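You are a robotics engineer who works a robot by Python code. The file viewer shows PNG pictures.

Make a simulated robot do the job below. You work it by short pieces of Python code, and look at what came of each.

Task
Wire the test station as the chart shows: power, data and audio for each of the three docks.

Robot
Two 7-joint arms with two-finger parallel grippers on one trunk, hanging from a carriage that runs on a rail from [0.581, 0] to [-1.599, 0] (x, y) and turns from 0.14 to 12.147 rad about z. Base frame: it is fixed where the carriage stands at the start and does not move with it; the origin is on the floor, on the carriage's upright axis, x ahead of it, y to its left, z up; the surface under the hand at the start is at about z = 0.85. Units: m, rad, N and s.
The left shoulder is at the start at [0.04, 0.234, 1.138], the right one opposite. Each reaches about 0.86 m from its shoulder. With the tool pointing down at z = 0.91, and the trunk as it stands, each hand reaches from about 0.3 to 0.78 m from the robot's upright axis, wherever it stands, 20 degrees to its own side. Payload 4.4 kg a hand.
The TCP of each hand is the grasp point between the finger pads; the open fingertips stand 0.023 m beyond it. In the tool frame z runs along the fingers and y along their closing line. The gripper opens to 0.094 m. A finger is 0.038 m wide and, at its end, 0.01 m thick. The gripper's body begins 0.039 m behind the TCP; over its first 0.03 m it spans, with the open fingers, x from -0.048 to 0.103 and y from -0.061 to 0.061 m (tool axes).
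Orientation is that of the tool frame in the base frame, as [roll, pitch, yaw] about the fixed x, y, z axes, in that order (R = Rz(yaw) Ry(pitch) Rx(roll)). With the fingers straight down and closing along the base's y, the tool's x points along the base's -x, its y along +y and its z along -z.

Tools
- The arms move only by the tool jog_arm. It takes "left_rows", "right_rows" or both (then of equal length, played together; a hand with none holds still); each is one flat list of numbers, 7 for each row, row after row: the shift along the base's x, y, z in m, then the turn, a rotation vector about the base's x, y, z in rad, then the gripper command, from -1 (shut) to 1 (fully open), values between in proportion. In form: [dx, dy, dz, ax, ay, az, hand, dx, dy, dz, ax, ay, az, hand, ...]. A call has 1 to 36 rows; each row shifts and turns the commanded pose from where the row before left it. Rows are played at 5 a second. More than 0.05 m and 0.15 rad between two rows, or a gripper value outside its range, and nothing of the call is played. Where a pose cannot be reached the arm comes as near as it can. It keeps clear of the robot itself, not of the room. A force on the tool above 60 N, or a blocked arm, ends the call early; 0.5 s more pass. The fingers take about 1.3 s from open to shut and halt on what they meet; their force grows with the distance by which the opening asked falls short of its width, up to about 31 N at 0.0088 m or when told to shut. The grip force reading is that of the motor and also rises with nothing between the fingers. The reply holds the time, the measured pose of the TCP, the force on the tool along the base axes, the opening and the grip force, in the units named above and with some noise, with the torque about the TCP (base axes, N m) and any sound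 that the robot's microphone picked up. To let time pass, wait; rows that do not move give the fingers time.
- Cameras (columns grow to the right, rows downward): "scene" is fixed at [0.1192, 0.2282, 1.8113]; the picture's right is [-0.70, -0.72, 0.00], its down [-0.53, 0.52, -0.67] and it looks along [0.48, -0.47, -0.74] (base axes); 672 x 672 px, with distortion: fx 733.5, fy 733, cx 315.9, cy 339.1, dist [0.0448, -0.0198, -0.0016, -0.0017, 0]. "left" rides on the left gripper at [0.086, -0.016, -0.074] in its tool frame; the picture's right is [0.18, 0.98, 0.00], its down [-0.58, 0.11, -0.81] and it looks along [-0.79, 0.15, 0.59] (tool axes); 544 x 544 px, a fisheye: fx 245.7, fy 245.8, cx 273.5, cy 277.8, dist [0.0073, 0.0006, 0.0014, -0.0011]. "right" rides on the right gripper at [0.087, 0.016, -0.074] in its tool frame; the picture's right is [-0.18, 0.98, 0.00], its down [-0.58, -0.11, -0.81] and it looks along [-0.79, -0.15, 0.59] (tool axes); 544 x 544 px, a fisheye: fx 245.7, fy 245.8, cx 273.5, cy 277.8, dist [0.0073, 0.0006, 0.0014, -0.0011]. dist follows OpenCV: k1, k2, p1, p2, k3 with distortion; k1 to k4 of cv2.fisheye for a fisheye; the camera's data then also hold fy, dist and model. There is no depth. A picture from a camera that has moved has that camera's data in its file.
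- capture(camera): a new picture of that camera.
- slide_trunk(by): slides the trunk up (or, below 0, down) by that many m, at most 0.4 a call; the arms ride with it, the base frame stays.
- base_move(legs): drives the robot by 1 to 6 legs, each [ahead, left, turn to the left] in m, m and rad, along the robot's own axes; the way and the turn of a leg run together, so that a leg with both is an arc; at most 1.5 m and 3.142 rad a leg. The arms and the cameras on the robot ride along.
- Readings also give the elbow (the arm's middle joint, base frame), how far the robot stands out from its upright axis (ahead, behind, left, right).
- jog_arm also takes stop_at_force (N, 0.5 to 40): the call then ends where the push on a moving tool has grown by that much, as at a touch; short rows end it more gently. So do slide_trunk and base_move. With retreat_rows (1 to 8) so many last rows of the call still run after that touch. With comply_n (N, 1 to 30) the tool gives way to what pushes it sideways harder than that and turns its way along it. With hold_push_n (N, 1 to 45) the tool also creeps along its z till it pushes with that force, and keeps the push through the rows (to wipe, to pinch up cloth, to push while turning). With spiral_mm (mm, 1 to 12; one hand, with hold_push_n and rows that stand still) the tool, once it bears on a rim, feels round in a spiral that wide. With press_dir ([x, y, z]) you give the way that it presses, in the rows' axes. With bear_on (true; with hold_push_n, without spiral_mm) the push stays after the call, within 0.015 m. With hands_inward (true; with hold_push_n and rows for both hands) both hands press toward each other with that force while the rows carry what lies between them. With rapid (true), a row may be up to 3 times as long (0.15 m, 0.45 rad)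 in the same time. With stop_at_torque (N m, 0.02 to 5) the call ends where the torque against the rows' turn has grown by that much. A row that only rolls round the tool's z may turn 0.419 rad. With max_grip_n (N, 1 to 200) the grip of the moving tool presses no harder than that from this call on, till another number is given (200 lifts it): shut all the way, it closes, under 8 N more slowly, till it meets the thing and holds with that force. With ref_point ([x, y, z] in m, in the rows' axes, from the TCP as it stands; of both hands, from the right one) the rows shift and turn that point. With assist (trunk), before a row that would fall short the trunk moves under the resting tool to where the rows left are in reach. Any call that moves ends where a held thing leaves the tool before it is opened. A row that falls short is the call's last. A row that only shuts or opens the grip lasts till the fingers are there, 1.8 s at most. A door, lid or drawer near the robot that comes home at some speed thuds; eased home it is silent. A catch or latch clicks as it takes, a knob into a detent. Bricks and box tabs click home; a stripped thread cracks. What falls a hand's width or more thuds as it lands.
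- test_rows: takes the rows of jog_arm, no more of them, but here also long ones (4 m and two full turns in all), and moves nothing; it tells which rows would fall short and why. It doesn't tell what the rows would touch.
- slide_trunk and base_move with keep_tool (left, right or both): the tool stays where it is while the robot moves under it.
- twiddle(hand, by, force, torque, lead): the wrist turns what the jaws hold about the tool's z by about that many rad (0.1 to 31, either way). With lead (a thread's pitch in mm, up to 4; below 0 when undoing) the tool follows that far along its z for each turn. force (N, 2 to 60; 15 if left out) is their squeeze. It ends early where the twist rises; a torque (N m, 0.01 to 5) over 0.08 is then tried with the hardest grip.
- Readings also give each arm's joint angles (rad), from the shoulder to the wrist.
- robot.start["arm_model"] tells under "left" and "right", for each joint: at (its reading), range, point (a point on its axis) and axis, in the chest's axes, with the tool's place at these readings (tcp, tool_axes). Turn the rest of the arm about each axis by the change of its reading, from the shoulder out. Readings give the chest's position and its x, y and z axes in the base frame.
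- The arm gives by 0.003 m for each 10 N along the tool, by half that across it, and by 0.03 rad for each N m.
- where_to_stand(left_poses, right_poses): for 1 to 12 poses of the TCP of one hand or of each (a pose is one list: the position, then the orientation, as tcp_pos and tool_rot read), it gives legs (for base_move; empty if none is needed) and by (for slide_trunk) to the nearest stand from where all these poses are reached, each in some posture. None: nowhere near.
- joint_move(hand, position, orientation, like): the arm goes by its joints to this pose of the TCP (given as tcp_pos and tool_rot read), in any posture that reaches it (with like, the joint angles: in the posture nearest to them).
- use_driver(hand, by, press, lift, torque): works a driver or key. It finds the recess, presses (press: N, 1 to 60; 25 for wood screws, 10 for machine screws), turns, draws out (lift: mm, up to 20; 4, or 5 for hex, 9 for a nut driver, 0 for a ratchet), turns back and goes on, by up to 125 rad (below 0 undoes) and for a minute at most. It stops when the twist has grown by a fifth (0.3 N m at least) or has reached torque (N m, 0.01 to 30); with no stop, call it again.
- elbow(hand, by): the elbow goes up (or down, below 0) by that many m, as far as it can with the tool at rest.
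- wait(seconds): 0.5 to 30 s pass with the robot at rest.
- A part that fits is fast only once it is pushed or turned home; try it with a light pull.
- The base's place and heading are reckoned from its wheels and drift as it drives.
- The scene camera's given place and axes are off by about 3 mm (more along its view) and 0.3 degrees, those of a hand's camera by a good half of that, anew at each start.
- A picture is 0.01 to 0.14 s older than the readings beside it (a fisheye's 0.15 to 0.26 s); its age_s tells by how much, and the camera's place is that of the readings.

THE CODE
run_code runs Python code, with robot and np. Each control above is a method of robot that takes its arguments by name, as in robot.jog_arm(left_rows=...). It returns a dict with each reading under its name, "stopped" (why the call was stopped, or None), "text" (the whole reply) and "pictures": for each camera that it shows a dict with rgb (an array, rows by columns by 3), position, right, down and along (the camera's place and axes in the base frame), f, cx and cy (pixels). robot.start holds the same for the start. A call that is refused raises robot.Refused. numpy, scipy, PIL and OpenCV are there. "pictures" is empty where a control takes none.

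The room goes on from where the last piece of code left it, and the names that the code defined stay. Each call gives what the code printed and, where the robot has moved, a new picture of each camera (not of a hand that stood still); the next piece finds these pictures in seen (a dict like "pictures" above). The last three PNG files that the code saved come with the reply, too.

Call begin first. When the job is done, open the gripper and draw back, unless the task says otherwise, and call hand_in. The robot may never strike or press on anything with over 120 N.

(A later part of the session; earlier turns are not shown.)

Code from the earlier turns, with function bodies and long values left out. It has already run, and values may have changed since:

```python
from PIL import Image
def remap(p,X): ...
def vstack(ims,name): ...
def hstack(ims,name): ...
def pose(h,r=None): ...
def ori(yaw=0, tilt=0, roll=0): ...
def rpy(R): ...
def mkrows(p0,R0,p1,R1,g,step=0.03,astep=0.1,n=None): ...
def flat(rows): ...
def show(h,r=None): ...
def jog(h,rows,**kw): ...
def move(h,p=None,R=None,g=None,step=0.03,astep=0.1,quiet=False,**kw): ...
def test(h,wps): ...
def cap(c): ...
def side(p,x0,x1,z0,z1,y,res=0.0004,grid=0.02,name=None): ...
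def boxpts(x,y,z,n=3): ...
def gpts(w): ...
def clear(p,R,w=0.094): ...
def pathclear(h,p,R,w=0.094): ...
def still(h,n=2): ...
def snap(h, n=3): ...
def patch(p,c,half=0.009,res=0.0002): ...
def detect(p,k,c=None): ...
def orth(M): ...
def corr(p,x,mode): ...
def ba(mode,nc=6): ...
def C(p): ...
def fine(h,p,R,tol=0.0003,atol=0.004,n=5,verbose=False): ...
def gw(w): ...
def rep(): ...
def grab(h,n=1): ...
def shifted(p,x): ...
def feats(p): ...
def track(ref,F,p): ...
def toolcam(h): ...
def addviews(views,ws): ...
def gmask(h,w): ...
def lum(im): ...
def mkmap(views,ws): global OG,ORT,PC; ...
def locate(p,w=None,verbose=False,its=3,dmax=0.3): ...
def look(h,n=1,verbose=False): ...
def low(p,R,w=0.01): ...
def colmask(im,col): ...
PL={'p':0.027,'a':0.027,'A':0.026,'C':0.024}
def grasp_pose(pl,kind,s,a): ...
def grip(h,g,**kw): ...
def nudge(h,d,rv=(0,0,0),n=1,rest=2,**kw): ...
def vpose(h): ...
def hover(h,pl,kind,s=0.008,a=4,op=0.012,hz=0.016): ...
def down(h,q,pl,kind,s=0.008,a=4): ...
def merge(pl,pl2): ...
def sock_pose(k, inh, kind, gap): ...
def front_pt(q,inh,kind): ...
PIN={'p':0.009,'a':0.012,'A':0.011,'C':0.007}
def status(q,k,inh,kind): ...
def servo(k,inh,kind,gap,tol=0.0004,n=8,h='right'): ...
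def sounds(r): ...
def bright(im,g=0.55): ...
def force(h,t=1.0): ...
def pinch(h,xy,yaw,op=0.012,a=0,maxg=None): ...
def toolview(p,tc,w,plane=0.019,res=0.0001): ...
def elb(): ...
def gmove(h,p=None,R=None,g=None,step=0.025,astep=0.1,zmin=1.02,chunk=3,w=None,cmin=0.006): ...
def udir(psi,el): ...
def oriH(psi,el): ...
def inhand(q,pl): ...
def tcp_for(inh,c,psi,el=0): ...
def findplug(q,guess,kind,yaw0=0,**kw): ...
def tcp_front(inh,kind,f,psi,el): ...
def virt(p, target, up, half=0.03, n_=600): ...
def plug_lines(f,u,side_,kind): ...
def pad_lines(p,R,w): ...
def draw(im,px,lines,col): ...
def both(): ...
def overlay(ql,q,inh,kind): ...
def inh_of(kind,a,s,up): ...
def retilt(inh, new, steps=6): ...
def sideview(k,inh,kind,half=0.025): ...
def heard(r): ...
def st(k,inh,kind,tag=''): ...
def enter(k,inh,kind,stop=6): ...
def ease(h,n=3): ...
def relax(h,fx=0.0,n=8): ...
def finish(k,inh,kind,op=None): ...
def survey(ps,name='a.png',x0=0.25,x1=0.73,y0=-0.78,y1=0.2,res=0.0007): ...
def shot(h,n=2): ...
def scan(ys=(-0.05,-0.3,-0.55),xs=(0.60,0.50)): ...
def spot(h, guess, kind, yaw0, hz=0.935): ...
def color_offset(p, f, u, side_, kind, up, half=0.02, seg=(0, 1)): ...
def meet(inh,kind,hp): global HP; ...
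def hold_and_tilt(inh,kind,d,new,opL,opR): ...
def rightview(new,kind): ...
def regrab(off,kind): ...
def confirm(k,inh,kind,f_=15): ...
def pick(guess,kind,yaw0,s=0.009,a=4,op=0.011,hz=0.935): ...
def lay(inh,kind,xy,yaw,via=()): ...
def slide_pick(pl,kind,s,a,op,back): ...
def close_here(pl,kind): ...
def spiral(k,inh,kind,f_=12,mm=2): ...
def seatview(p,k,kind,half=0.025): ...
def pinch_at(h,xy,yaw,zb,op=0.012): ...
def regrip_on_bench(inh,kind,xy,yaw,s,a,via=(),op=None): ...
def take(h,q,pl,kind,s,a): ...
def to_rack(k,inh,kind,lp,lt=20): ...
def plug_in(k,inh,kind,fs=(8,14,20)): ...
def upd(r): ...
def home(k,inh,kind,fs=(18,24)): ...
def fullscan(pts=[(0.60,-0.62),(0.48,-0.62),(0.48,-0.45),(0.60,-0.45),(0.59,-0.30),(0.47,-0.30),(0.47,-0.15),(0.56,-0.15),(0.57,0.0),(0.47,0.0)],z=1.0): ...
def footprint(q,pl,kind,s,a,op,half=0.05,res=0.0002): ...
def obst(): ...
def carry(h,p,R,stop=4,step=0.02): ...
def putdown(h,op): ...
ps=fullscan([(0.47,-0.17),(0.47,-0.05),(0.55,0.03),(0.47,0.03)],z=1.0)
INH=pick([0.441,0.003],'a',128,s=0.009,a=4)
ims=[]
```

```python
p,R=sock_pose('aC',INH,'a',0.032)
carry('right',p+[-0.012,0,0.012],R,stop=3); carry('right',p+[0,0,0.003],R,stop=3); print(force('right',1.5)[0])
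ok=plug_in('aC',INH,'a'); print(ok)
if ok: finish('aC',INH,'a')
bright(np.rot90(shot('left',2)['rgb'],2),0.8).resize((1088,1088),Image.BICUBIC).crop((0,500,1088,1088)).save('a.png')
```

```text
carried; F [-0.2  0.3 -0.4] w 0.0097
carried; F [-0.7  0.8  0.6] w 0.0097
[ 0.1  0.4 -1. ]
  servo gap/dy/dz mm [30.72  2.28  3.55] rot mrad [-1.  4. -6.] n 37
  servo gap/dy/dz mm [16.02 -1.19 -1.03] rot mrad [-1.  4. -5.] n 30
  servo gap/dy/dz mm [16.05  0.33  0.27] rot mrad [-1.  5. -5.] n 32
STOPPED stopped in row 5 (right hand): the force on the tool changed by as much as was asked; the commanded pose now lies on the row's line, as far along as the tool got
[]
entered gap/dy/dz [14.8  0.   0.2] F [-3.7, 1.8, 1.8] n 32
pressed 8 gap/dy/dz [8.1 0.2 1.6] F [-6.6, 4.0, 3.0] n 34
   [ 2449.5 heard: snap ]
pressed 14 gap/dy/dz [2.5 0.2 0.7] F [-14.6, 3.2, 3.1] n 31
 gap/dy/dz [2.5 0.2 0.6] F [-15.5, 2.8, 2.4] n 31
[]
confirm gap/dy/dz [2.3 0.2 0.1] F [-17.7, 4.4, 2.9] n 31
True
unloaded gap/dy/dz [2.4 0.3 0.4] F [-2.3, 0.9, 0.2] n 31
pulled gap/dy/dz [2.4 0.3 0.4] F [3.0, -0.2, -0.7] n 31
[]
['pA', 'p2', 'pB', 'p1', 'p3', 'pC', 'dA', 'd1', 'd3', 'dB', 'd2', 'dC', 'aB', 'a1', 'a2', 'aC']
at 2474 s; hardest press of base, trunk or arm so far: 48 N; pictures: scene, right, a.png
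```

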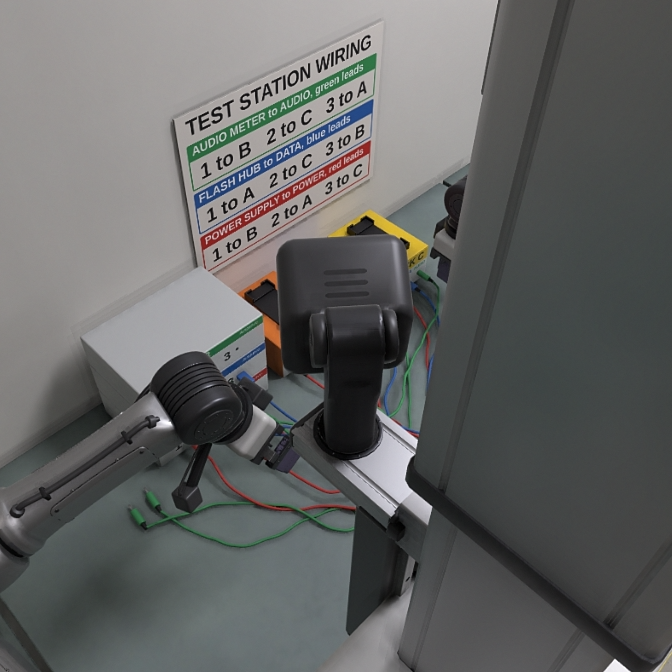

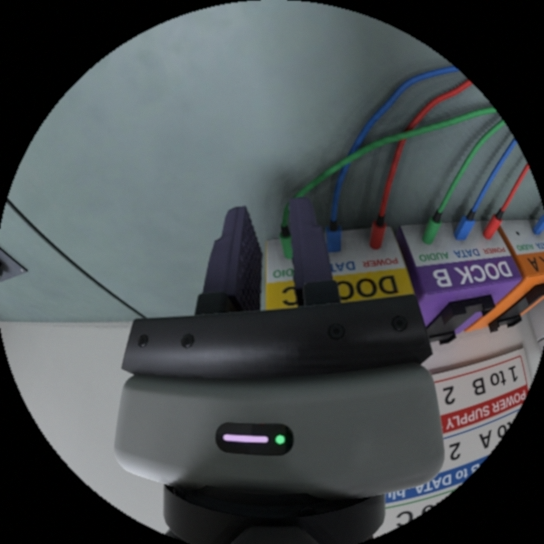

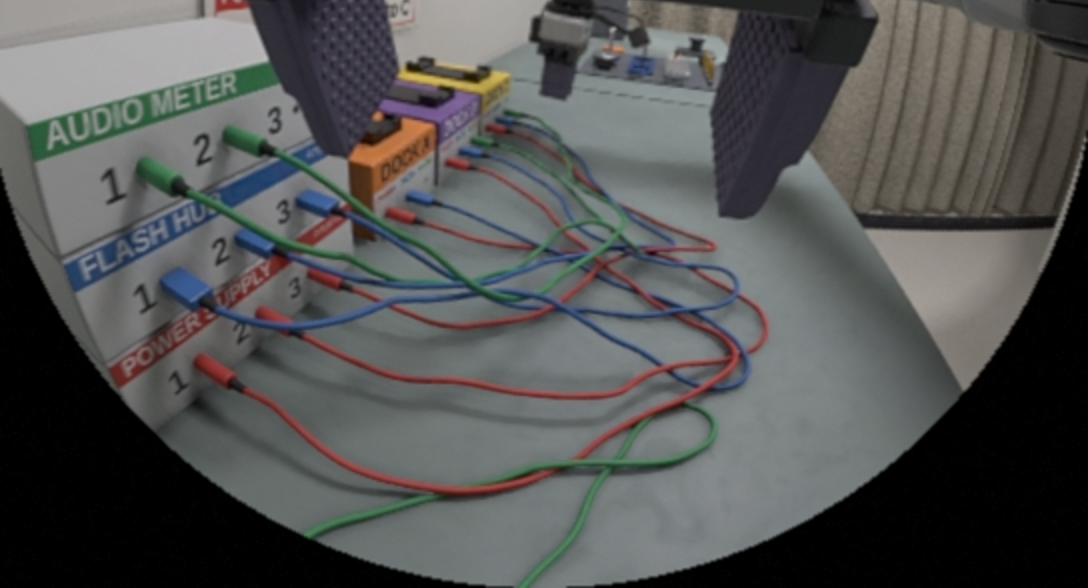

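```python
gmove('left',[0.54,0.12,1.10],ori(-70,15),step=0.04); gmove('left',[0.52,0.33,1.12],ori(-40,10),g=1,step=0.04)
gmove('right',[0.58,-0.50,1.02],ori(0,-8),g=gw(0.06),step=0.04); gmove('right',[0.55,-0.25,1.06],ori(0,-8),step=0.04); gmove('right',[0.57,0.05,1.05],ori(0,0),step=0.04); elb()
pl,im=spot('right',[0.663,0.052],'a',0); q=look('right',2,True); elb()
print(clear(*grasp_pose(pl,'a',-0.011,0),0.019))
hstack([im,footprint(q,pl,'a',-0.011,0,0.008)],'a.png')
```

```text
elbows [0.3226, 0.587, 1.1533] [0.5652, -0.2766, 1.2074]
{'c': array([0.6612, 0.0537, 0.855 ]), 'yaw': -4.4, 'L': 0.0286, 'W': 0.0111} n 30
locate n 31 med px 0.06 tcp shift mm [-0.2  1.  -0.5] rot mrad [-1.5 -0.8  1.2]
elbows [0.3185, 0.5886, 1.1534] [0.5747, -0.2601, 1.1347]
[(0.0, 'finger', 'table'), (0.0238, 'body', 'rack'), (0.0298, 'box', 'rack')]
at 2491 s; hardest press of base, trunk or arm so far: 48 N; pictures: scene, right, left, a.png
```

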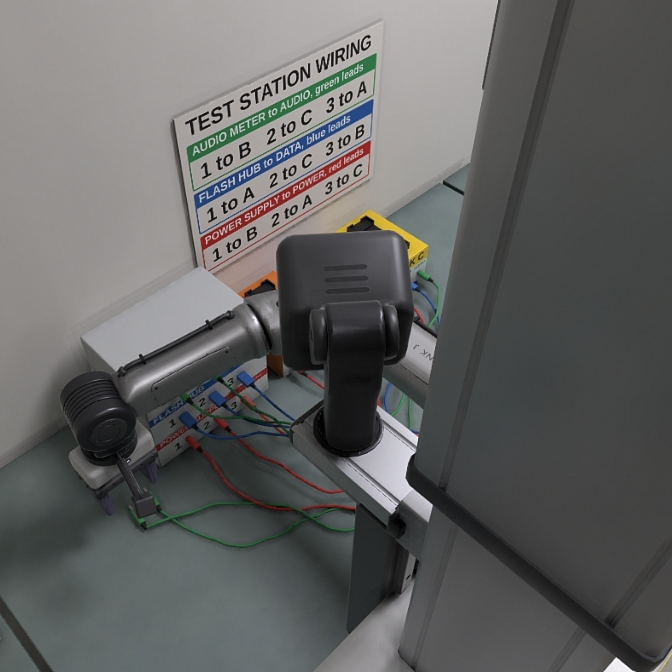

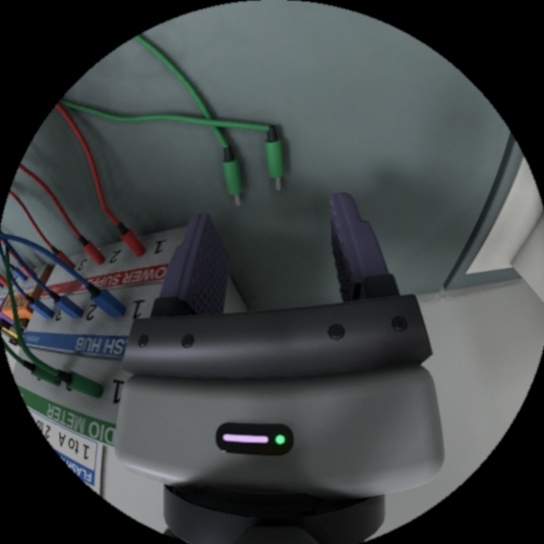

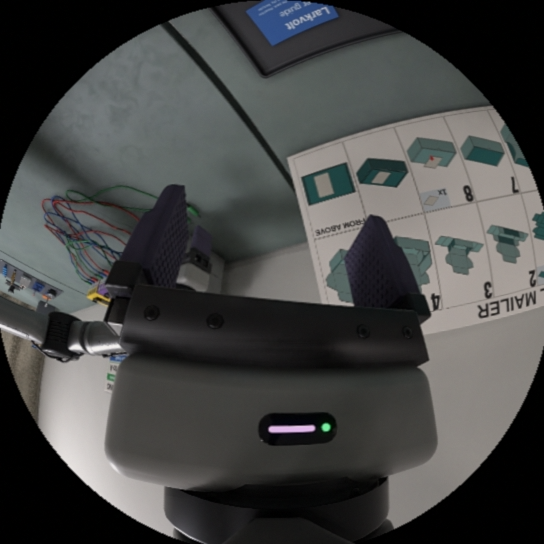

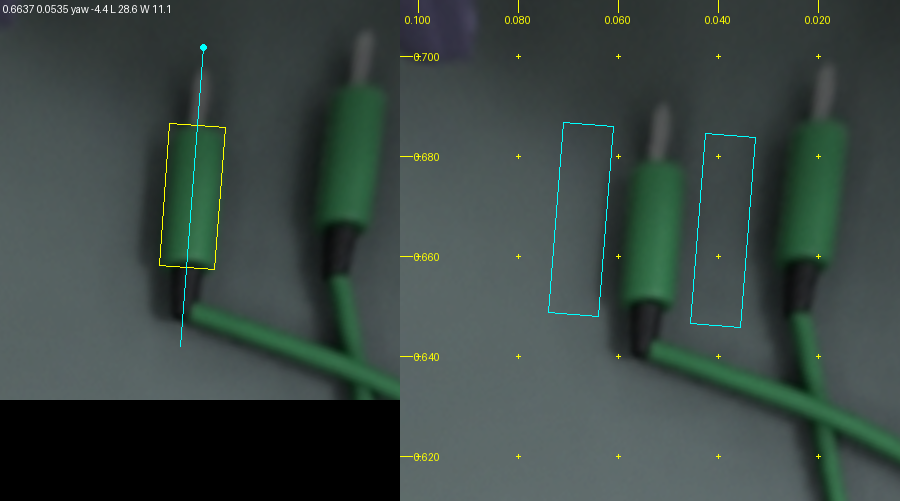

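```python
upd(robot.elbow(hand='right',by=0.04)); elb()
INH=pick(pl['c'],'a',-4.4,s=-0.011,a=0,op=0.008); elb()
nudge('right',[0,0,0.015],n=3,rest=0)
INH=regrip_on_bench(INH,'a',[0.625,0.085],62,0.009,4,op=0.020); elb()
```

```text
elbows [0.3223, 0.5883, 1.1524] [0.5758, -0.2518, 1.178]
{'c': array([0.6608, 0.0537, 0.855 ]), 'yaw': -4.5, 'L': 0.0286, 'W': 0.0112} n 24
clear at grasp [(0.0, 'finger', 'table'), (0.0243, 'body', 'rack'), (0.0297, 'box', 'rack')]
{'c': array([0.6607, 0.0538, 0.855 ]), 'yaw': -3.3, 'L': 0.0289, 'W': 0.0112} 18
STOPPED stopped in row 9 (right hand): the force on the tool changed by as much as was asked; the commanded pose now lies on the row's line, as far along as the tool got
down: tcp err mm [-0.   1.6 -0.7] n 17 F [0.3, 0.2, 0.9]
right p [0.6651, 0.0547, 0.8738] rot [3.14, -0.004, 3.063] F [0.0, 0.7, 0.0] w 0.01 gf 31.0 stop None
in hand c mm [ 4.8  0.  17.8] tilt -0.1 lowest 0.8492
elbows [0.3226, 0.5922, 1.1501] [0.5769, -0.2406, 1.1414]
carried; F [ 0.2  0.1 -0.1] w 0.01
STOPPED stopped in row 9 (right hand): the force on the tool changed by as much as was asked; the commanded pose now lies on the row's line, as far along as the tool got
locate: too few 0
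{'c': array([0.6274, 0.0859, 0.855 ]), 'yaw': 69.7, 'L': 0.0285, 'W': 0.0123} 0
locate: too few 0
{'c': array([0.6274, 0.0852, 0.855 ]), 'yaw': 70.3, 'L': 0.0276, 'W': 0.0115}
STOPPED stopped in row 6 (right hand): the force on the tool changed by as much as was asked; the commanded pose now lies on the row's line, as far along as the tool got
locate: too few 0
down: tcp err mm [-0.8 -0.5 -0.2] n 0 F [-0.3, 0.2, 0.2]
locate: too few 0
right p [0.621, 0.0692, 0.8741] rot [-3.14, 0.07, -1.921] F [-0.1, 0.4, 0.5] w 0.0096 gf 30.6 stop None
in hand c mm [-15.9   0.   20.3] tilt 4.0 lowest 0.8498
elbows [0.323, 0.5915, 1.1481] [0.5729, -0.2484, 1.1374]
at 2522 s; hardest press of base, trunk or arm so far: 48 N; pictures: scene, right, b.png, c.png
```

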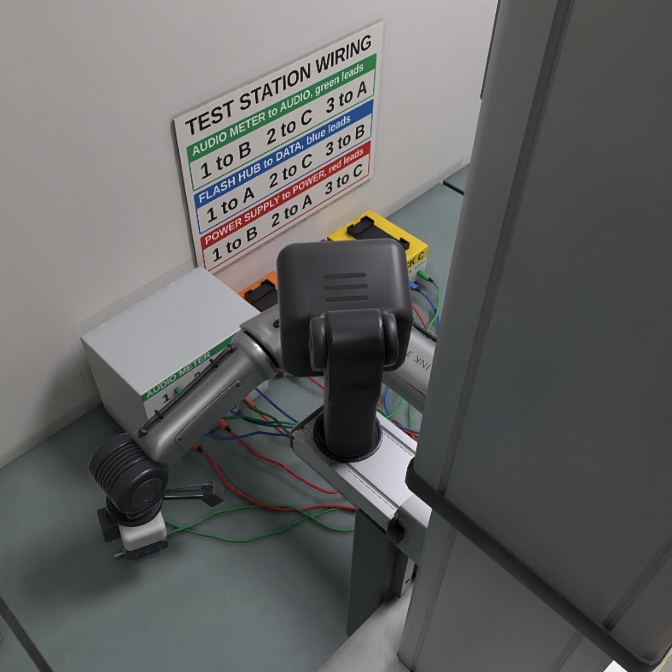

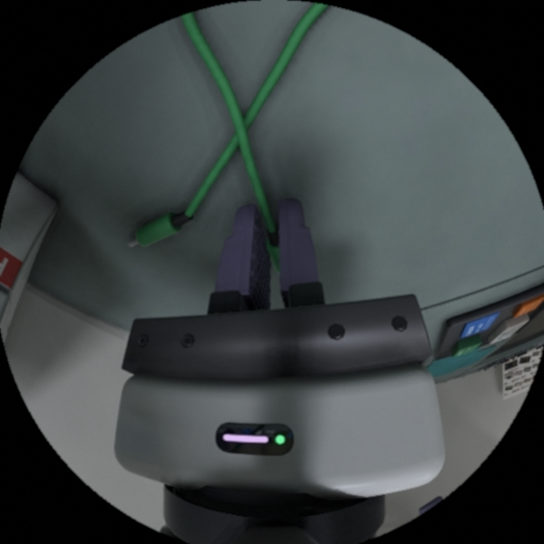

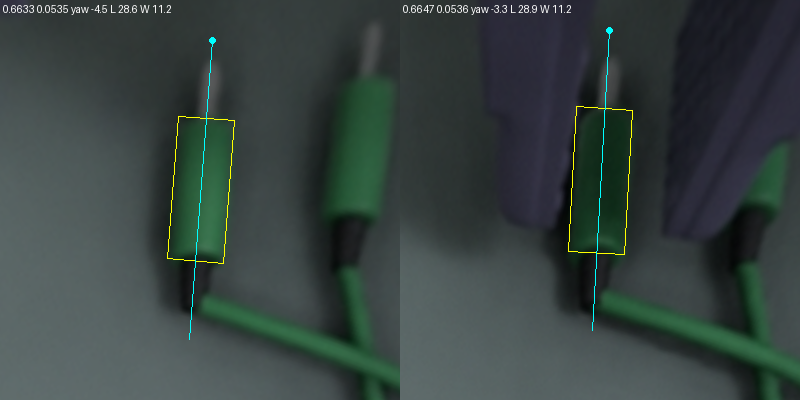

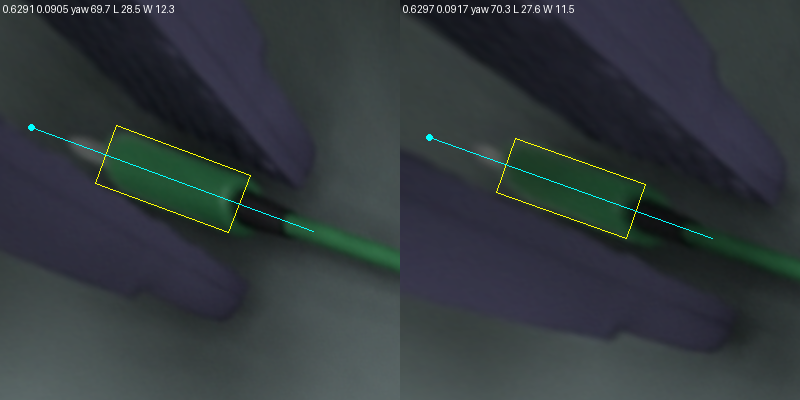

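```python
nudge('right',[-0.01,0,0.06],n=4,rest=0)
for c,y in [([0.58,0.0,0.99],40),([0.565,-0.11,1.025],5),([0.59,-0.184,1.025],-10)]:
    carry('right',*tcp_for(INH,c,y),stop=3)
p,R=sock_pose('a3',INH,'a',0.032); carry('right',p+[0,0,0.012],R,stop=3); carry('right',p,R,stop=3); elb()
gmove('left',[0.60,0.16,1.09],ori(-70,22),step=0.04); gmove('left',[0.618,-0.03,1.075],ori(-78,22)); elb()
servo('a3',INH,'a',PIN['a']+0.007,tol=0.001,n=3); print(force('right'))
hstack(sideview('a3',INH,'a'),'a.png')
```

```text
carried; F [ 0.3 -0.2  0. ] w 0.0096
carried; F [ 0.6 -0.3  0.1] w 0.0096
carried; F [0.2 1.3 0.4] w 0.0096
carried; F [-0.1  0.1 -0.5] w 0.0096
carried; F [ 0.7 -0.3  0.5] w 0.0096
elbows [0.3222, 0.5868, 1.1499] [0.4799, -0.4644, 1.2201]
elbows [0.5606, 0.3379, 1.1254] [0.4797, -0.4698, 1.2182]
  servo gap/dy/dz mm [30.64  2.14 -0.56] rot mrad [-1. -6.  0.] n 48
  servo gap/dy/dz mm [20.74  0.68 -0.72] rot mrad [-2. -5. -1.] n 52
(array([-0.3,  0.5,  0.4]), array([ 0.02, -0.02,  0.03]))
locate n 29 med px 0.09 tcp shift mm [-0.8  1.1  0.2] rot mrad [-5.8 -3.4  7.3]
locate n 51 med px 0.08 tcp shift mm [0.4 1.3 0.1] rot mrad [-2.2  3.2 -1.5]
status mm [20.7  0.7 -0.7]
at 2554 s; hardest press of base, trunk or arm so far: 48 N; pictures: scene, right, left, a.png
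```

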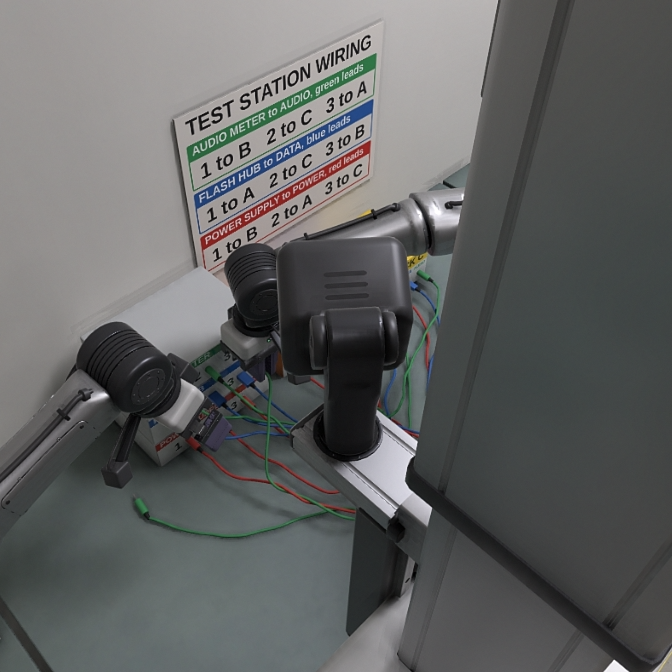

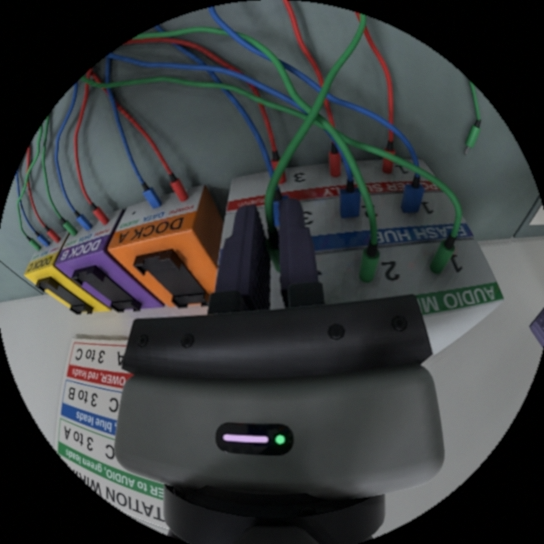

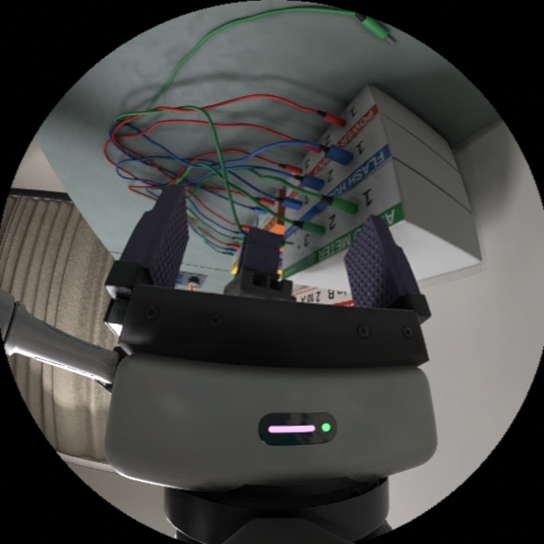

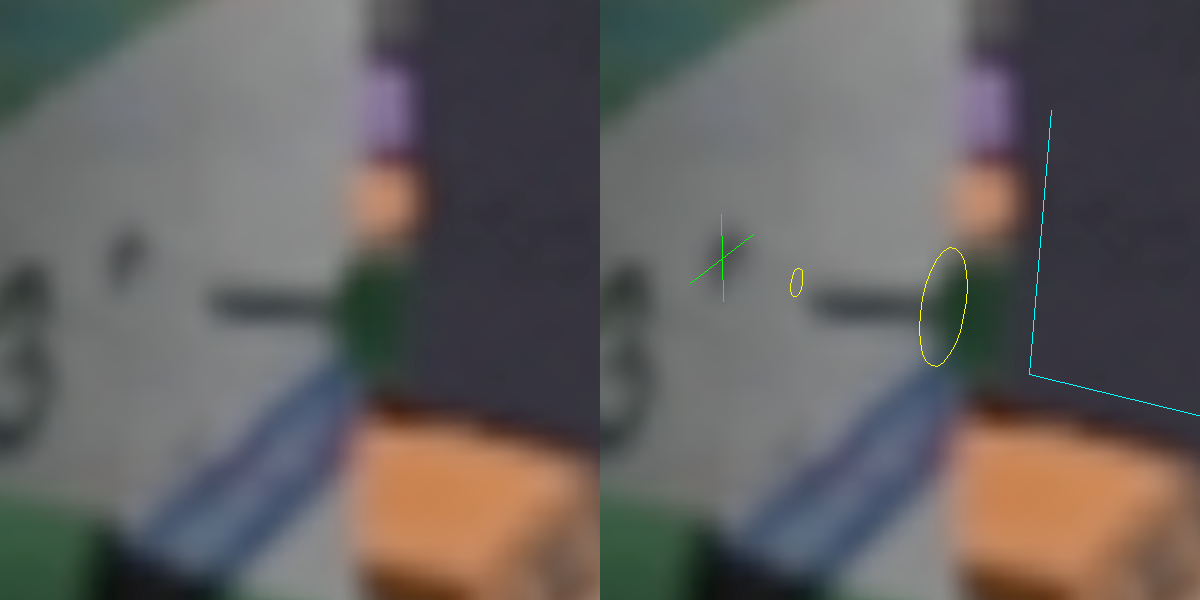

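```python
def adjust(inh,kind,fwd,up,pitch_down):
    a=np.arctan2(inh['u'][2],-inh['u'][0]); upv=np.array([-np.sin(a),0,-np.cos(a)])
    f=inh['c']+inh['u']*(PL[kind]/2+fwd)+upv*up; a+=np.radians(pitch_down); u=np.array([-np.cos(a),0,np.sin(a)])
    return dict(c=f-u*PL[kind]/2,u=u)
INH=adjust(INH,'a',-0.0013,-0.0008,3.5)
servo('a3',INH,'a',PIN['a']+0.006,tol=0.0007,n=4)
hstack(sideview('a3',INH,'a'),'a.png')
```

```text
servo gap/dy/dz mm [22.05  0.65 -2.33] rot mrad [ -2. -66.  -1.] n 52
  servo gap/dy/dz mm [19.19 -0.09  0.01] rot mrad [ 4. -4. -1.] n 53
locate n 30 med px 0.09 tcp shift mm [-0.8  1.   0.1] rot mrad [-5.7 -3.5  7.6]
locate n 53 med px 0.08 tcp shift mm [ 0.8  2.1 -0.2] rot mrad [-3.5 -0.7 -2.8]
status mm [19.2  0.1 -0. ]
at 2557 s; hardest press of base, trunk or arm so far: 48 N; pictures: scene, right, a.png
```

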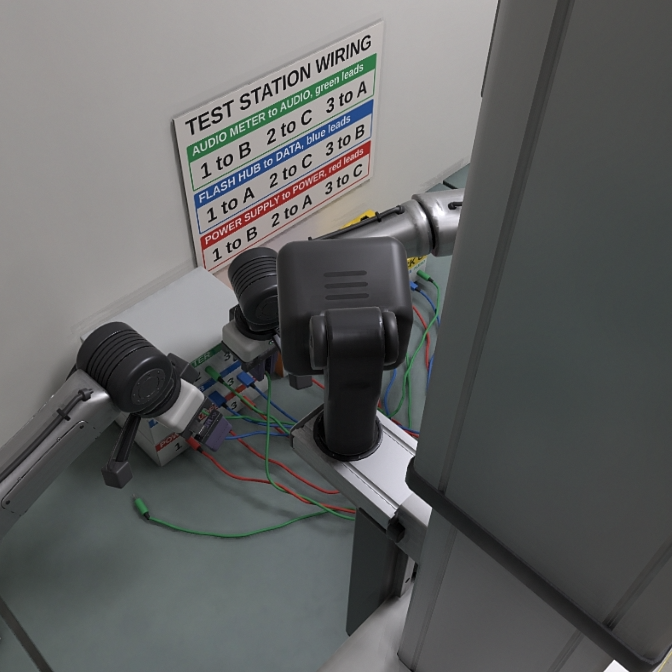

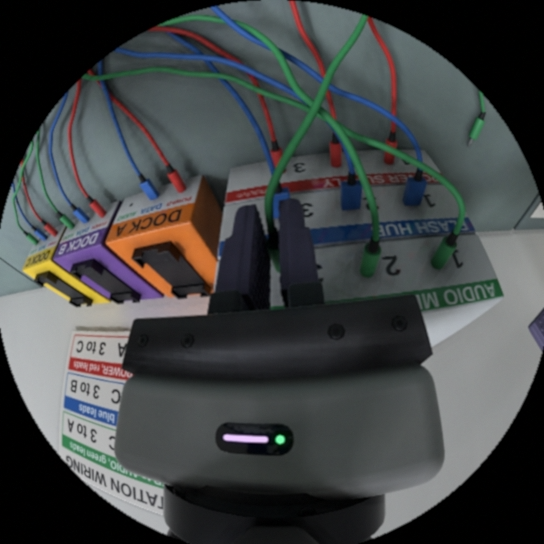

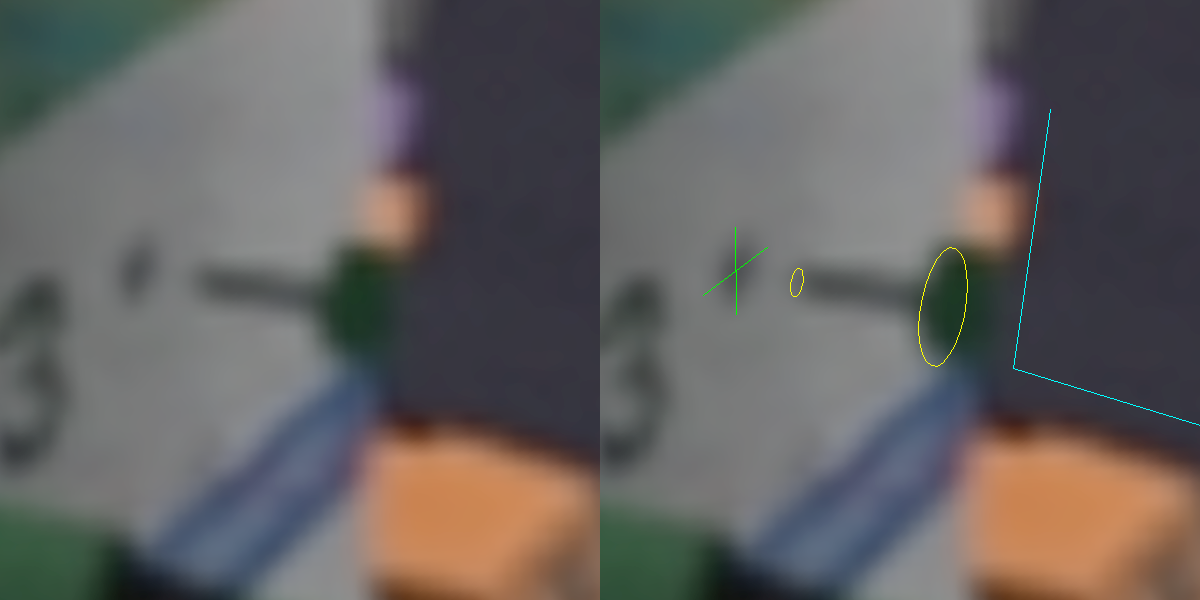

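```python
ok=plug_in('a3',INH,'a'); print(ok)
hstack(sideview('a3',INH,'a'),'a.png')
if ok: finish('a3',INH,'a')
```

```text
servo gap/dy/dz mm [19.16  0.05 -0.03] rot mrad [ 4. -4. -1.] n 53
  servo gap/dy/dz mm [15.63  0.01 -0.13] rot mrad [ 4. -4. -1.] n 56
STOPPED stopped in row 14 (right hand): the force on the tool changed by as much as was asked; the commanded pose now lies on the row's line, as far along as the tool got
[]
entered gap/dy/dz [ 6.   0.3 -0.1] F [-2.1, 0.9, -0.1] n 56
pressed 8 gap/dy/dz [ 5.2  0.3 -0.2] F [-7.5, 0.0, 1.4] n 54
   [ 2571.2 heard: snap ]
pressed 14 gap/dy/dz [ 0.4  0.2 -0.3] F [-12.8, 2.5, 2.8] n 57
 gap/dy/dz [ 0.4  0.2 -0.3] F [-12.9, 1.3, 2.8] n 58
[]
confirm gap/dy/dz [ 0.1  0.3 -0.9] F [-17.1, -0.6, 2.7] n 58
True
locate n 25 med px 0.09 tcp shift mm [ 0.5 -0.2  0.2] rot mrad [-3.5 -2.3  7.8]
locate n 58 med px 0.10 tcp shift mm [-0.4  1.5  0.1] rot mrad [-2.3  0.2 -0.5]
status mm [ 0.1  0.3 -0.9]
unloaded gap/dy/dz [ 0.1  0.3 -0.8] F [-0.1, 0.2, -0.4] n 57
pulled gap/dy/dz [ 0.1  0.3 -0.8] F [3.1, 0.4, -1.0] n 54
[]
['pA', 'p2', 'pB', 'p1', 'p3', 'pC', 'dA', 'd1', 'd3', 'dB', 'd2', 'dC', 'aB', 'a1', 'a2', 'aC', 'a3']
at 2595 s; hardest press of base, trunk or arm so far: 48 N; pictures: scene, right, a.png
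```

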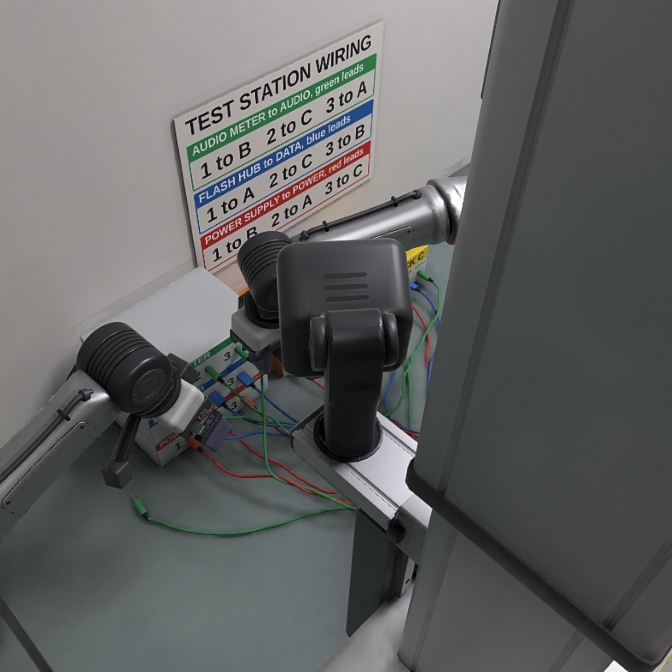

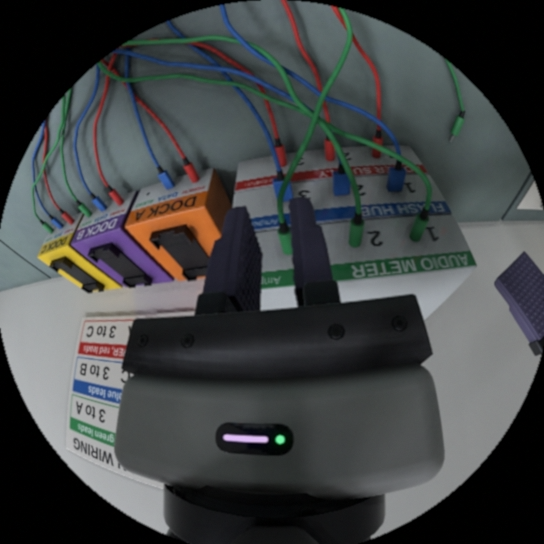

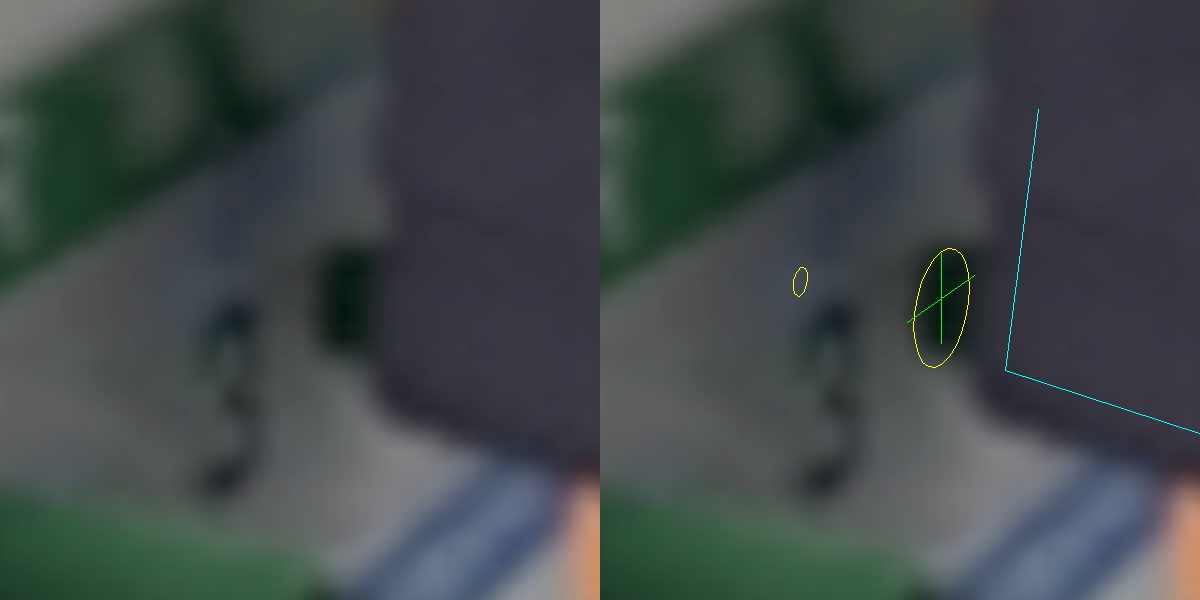

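```python
gmove('left',[0.58,0.18,1.10],ori(-55,18),step=0.04); gmove('left',[0.52,0.33,1.12],ori(-40,10),g=1,step=0.04)
gmove('right',[0.55,-0.18,1.07],ori(0,-8),g=1,step=0.04)
ps=[]
for x,y,z in [(0.58,-0.38,1.03),(0.48,-0.33,1.02),(0.47,-0.15,1.02),(0.48,-0.02,1.0),(0.58,0.05,1.0)]:
    gmove('right',[x,y,z],ori(0,-8 if x>0.55 else -15),g=1,step=0.04,chunk=6); ps.append(shot('right',1))
survey(ps,'a.png',x0=0.36,x1=0.72,y0=-0.46,y1=0.10,res=0.00045); elb()
```

```text
elbows [0.3182, 0.5874, 1.1491] [0.56, -0.2708, 1.229]
at 2611 s; hardest press of base, trunk or arm so far: 48 N; pictures: scene, right, left, a.png
```

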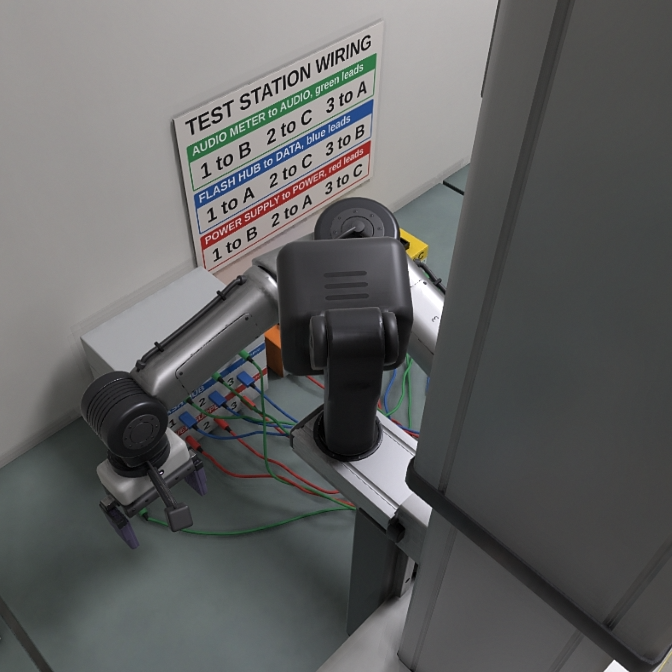

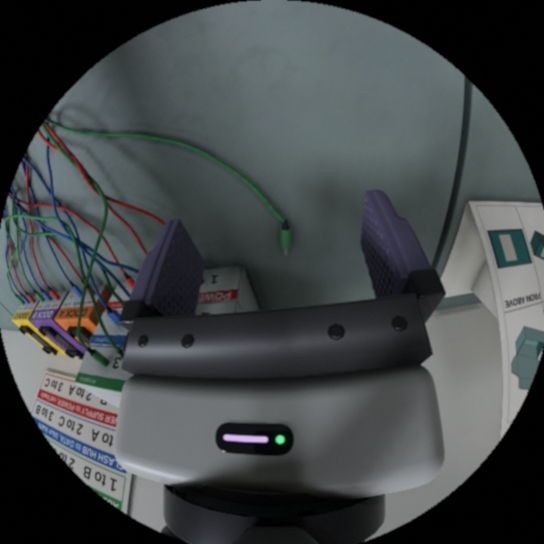

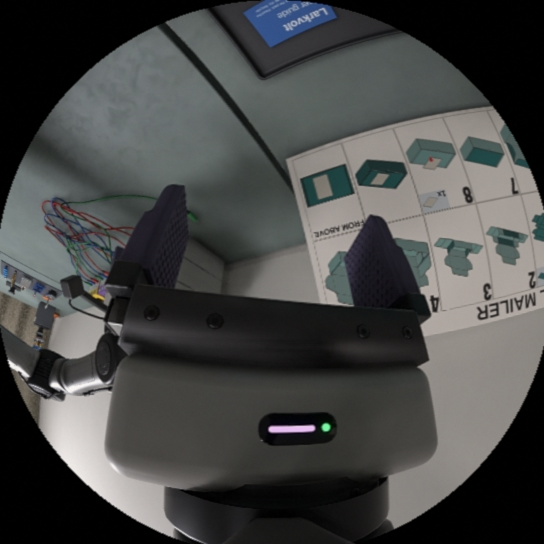

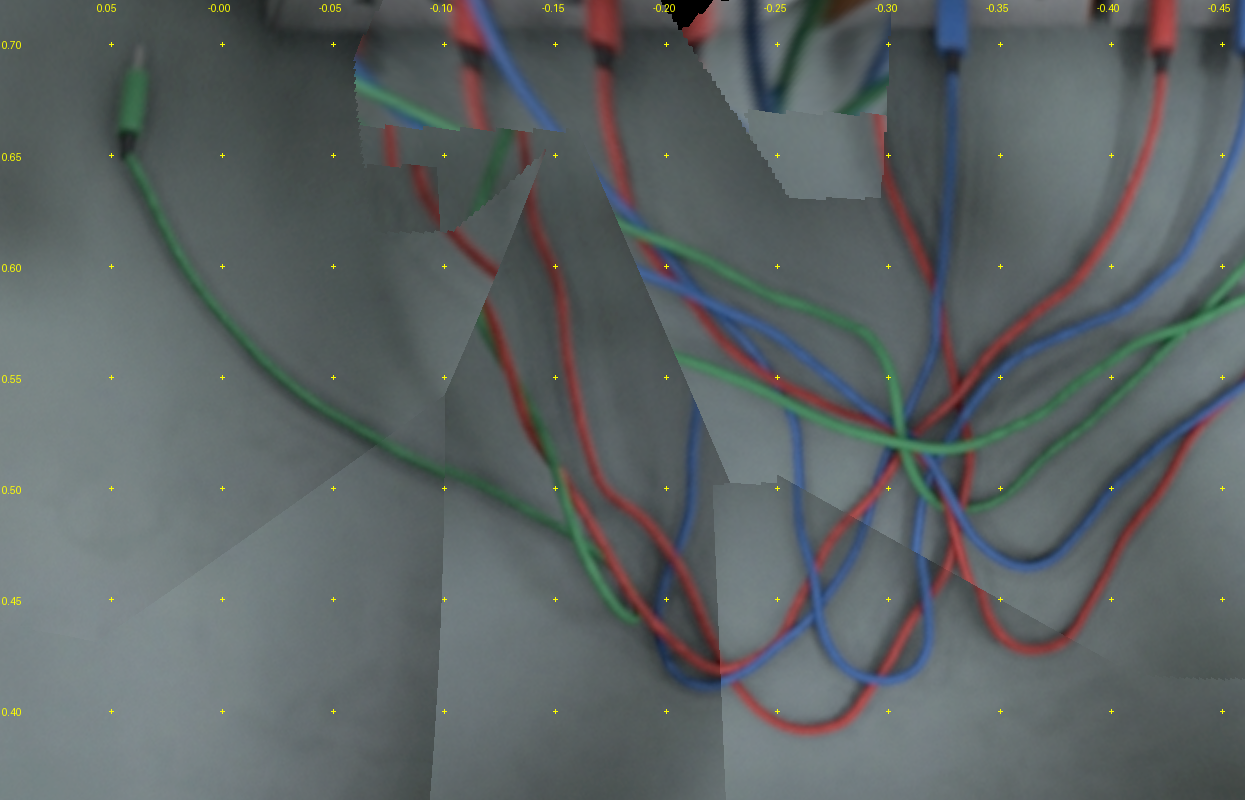

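```python
pl,im=spot('right',[0.672,0.04],'a',-8); q=look('right',2,True); elb()
print(clear(*grasp_pose(pl,'a',0.009,4),0.022))
hstack([im,footprint(q,pl,'a',0.009,4,0.012)],'a.png')
```

```text
locate: too few 3
{'c': array([0.671 , 0.0417, 0.855 ]), 'yaw': -7.1, 'L': 0.0286, 'W': 0.0109} n 0
locate: too few 3
elbows [0.3182, 0.5874, 1.1491] [0.5683, -0.265, 1.1956]
[(0.0, 'finger', 'table'), (0.0243, 'box', 'rack'), (0.0387, 'body', 'rack')]
at 2613 s; hardest press of base, trunk or arm so far: 48 N; pictures: scene, right, a.png
```

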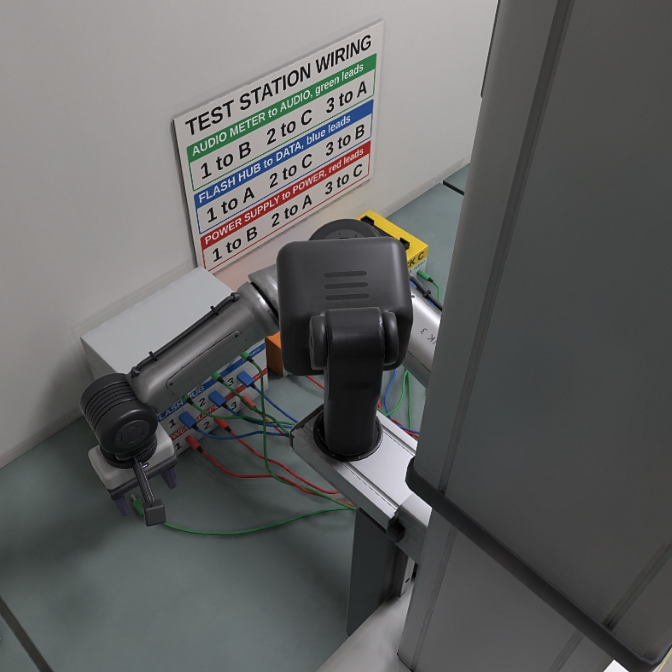

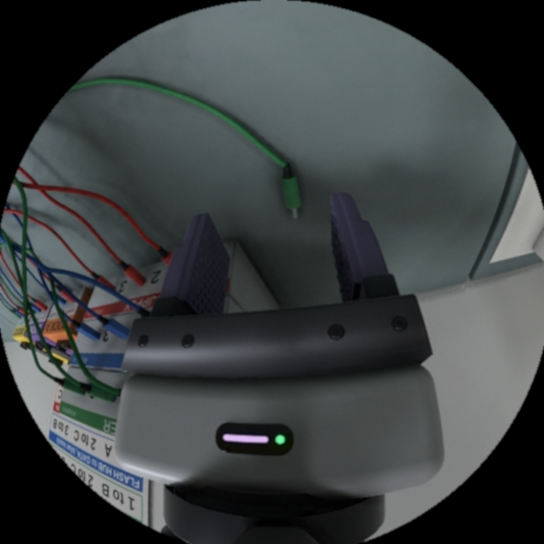

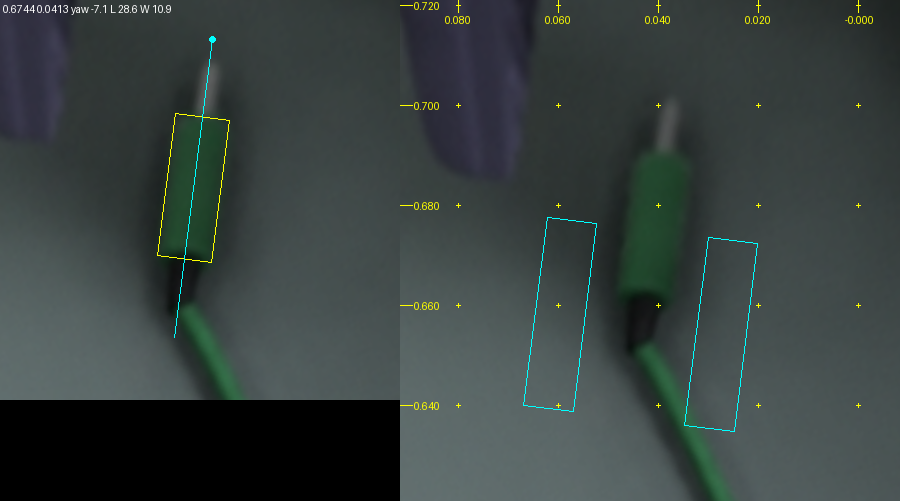

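```python
INH=pick(pl['c'],'a',-7,s=0.009,a=4,op=0.024); elb()
nudge('right',[-0.03,0.005,0.06],n=5,rest=0)
for c,y in [([0.56,0.0,0.99],25),([0.545,-0.13,1.01],5),([0.55,-0.28,0.995],-25),([0.59,-0.366,0.95],-15)]:
    carry('right',*tcp_for(INH,c,y),stop=3)
elb()
```

```text
{'c': array([0.6707, 0.0427, 0.855 ]), 'yaw': -6.7, 'L': 0.028, 'W': 0.0109} n 12
clear at grasp [(0.0, 'finger', 'table'), (0.0252, 'box', 'rack'), (0.0386, 'body', 'rack')]
{'c': array([0.6698, 0.0428, 0.855 ]), 'yaw': -5.5, 'L': 0.028, 'W': 0.0117} 9
STOPPED stopped in row 9 (right hand): the force on the tool changed by as much as was asked; the commanded pose now lies on the row's line, as far along as the tool got
down: tcp err mm [-0.4  0.5  0.3] n 7 F [-0.1, 0.1, -0.2]
right p [0.6542, 0.0442, 0.8739] rot [3.138, 0.071, 3.021] F [-0.5, -0.4, 0.1] w 0.0098 gf 30.8 stop None
in hand c mm [-14.1   0.   20.2] tilt 4.1 lowest 0.8498
elbows [0.3196, 0.5901, 1.1531] [0.5712, -0.2464, 1.1645]
carried; F [ 0.5 -1.2 -0.7] w 0.0098
carried; F [-0.3 -0.7 -0.4] w 0.0098
carried; F [-0.4  0.3 -1.7] w 0.0098
carried; F [ 0.1  0.1 -1.2] w 0.0098
elbows [0.3187, 0.5897, 1.1527] [0.3299, -0.5836, 1.1836]
at 2649 s; hardest press of base, trunk or arm so far: 48 N; pictures: scene, right, b.png
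```

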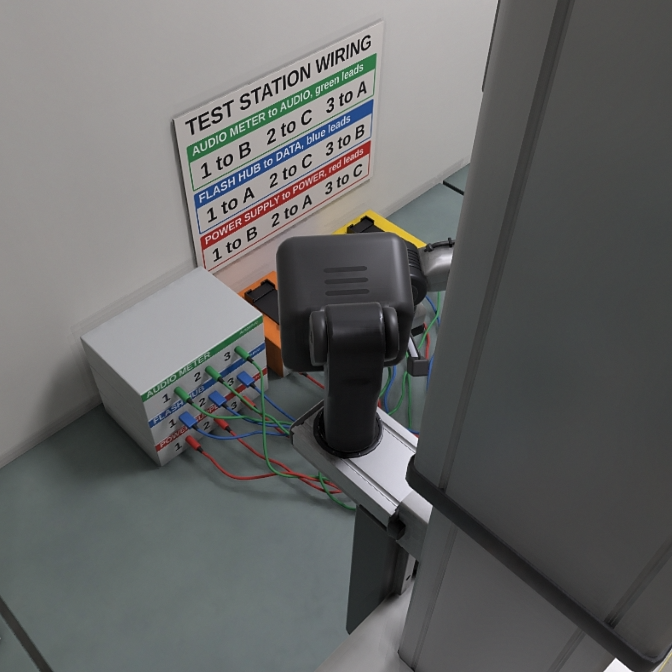

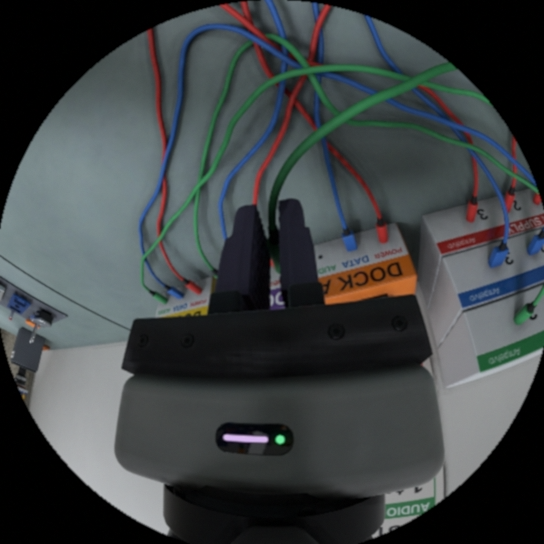

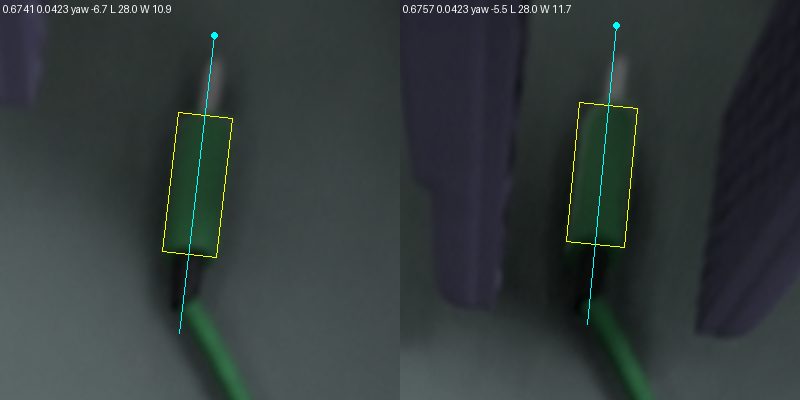

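```python
p,R=sock_pose('aA',INH,'a',0.032)
carry('right',p+[-0.005,0,0.03],R,stop=3); carry('right',p+[0,0,0.003],R,stop=3); print(force('right',1.5)[0])
ok=plug_in('aA',INH,'a'); print(ok)
if ok: finish('aA',INH,'a')
```

```text
carried; F [ 0.7  0.9 -0.1] w 0.0098
carried; F [-0.4 -0.3 -0.4] w 0.0098
[-0.6  0.8  0.2]
  servo gap/dy/dz mm [31.58  1.35  3.85] rot mrad [ 3.  6. -7.] n 30
  servo gap/dy/dz mm [15.1   0.78 -0.15] rot mrad [ 4.  9. -7.] n 27
  servo gap/dy/dz mm [15.23 -0.52 -0.13] rot mrad [ 3.  8. -8.] n 26
  servo gap/dy/dz mm [14.69  0.26  0.6 ] rot mrad [ 3.  9. -7.] n 28
  servo gap/dy/dz mm [15.5  -0.48  0.54] rot mrad [ 3.  7. -7.] n 26
  servo gap/dy/dz mm [16.19  0.32 -0.49] rot mrad [ 3.  8. -7.] n 27
  servo gap/dy/dz mm [15.46 -0.35 -0.59] rot mrad [ 3.  8. -7.] n 26
STOPPED stopped in row 5 (right hand): the force on the tool changed by as much as was asked; the commanded pose now lies on the row's line, as far along as the tool got
[]
entered gap/dy/dz [14.5  0.2  0.1] F [0.8, 0.3, 0.5] n 28
   [ 2684.2 heard: snap ]
STOPPED stopped in row 5 (right hand): it sank and bears again, or is held from two sides; the commanded pose is now the measured one
['the right tool went since the first touch: [0.0059, 0.0006, 0.0003]', 'heard: snap']
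spiral gap/dy/dz [ 3.1  0.2 -0.5] F [-2.7, 0.7, 1.4] n 41
[]
confirm gap/dy/dz [ 2.   0.1 -1.1] F [-17.9, 0.2, 6.5] n 42
True
unloaded gap/dy/dz [ 2.   0.1 -0.9] F [-0.3, 0.7, -2.4] n 43
pulled gap/dy/dz [ 2.1  0.1 -0.9] F [3.2, 0.4, -1.1] n 43
[]
['pA', 'p2', 'pB', 'p1', 'p3', 'pC', 'dA', 'd1', 'd3', 'dB', 'd2', 'dC', 'aB', 'a1', 'a2', 'aC', 'a3', 'aA']
at 2708 s; hardest press of base, trunk or arm so far: 48 N; pictures: scene, right
```

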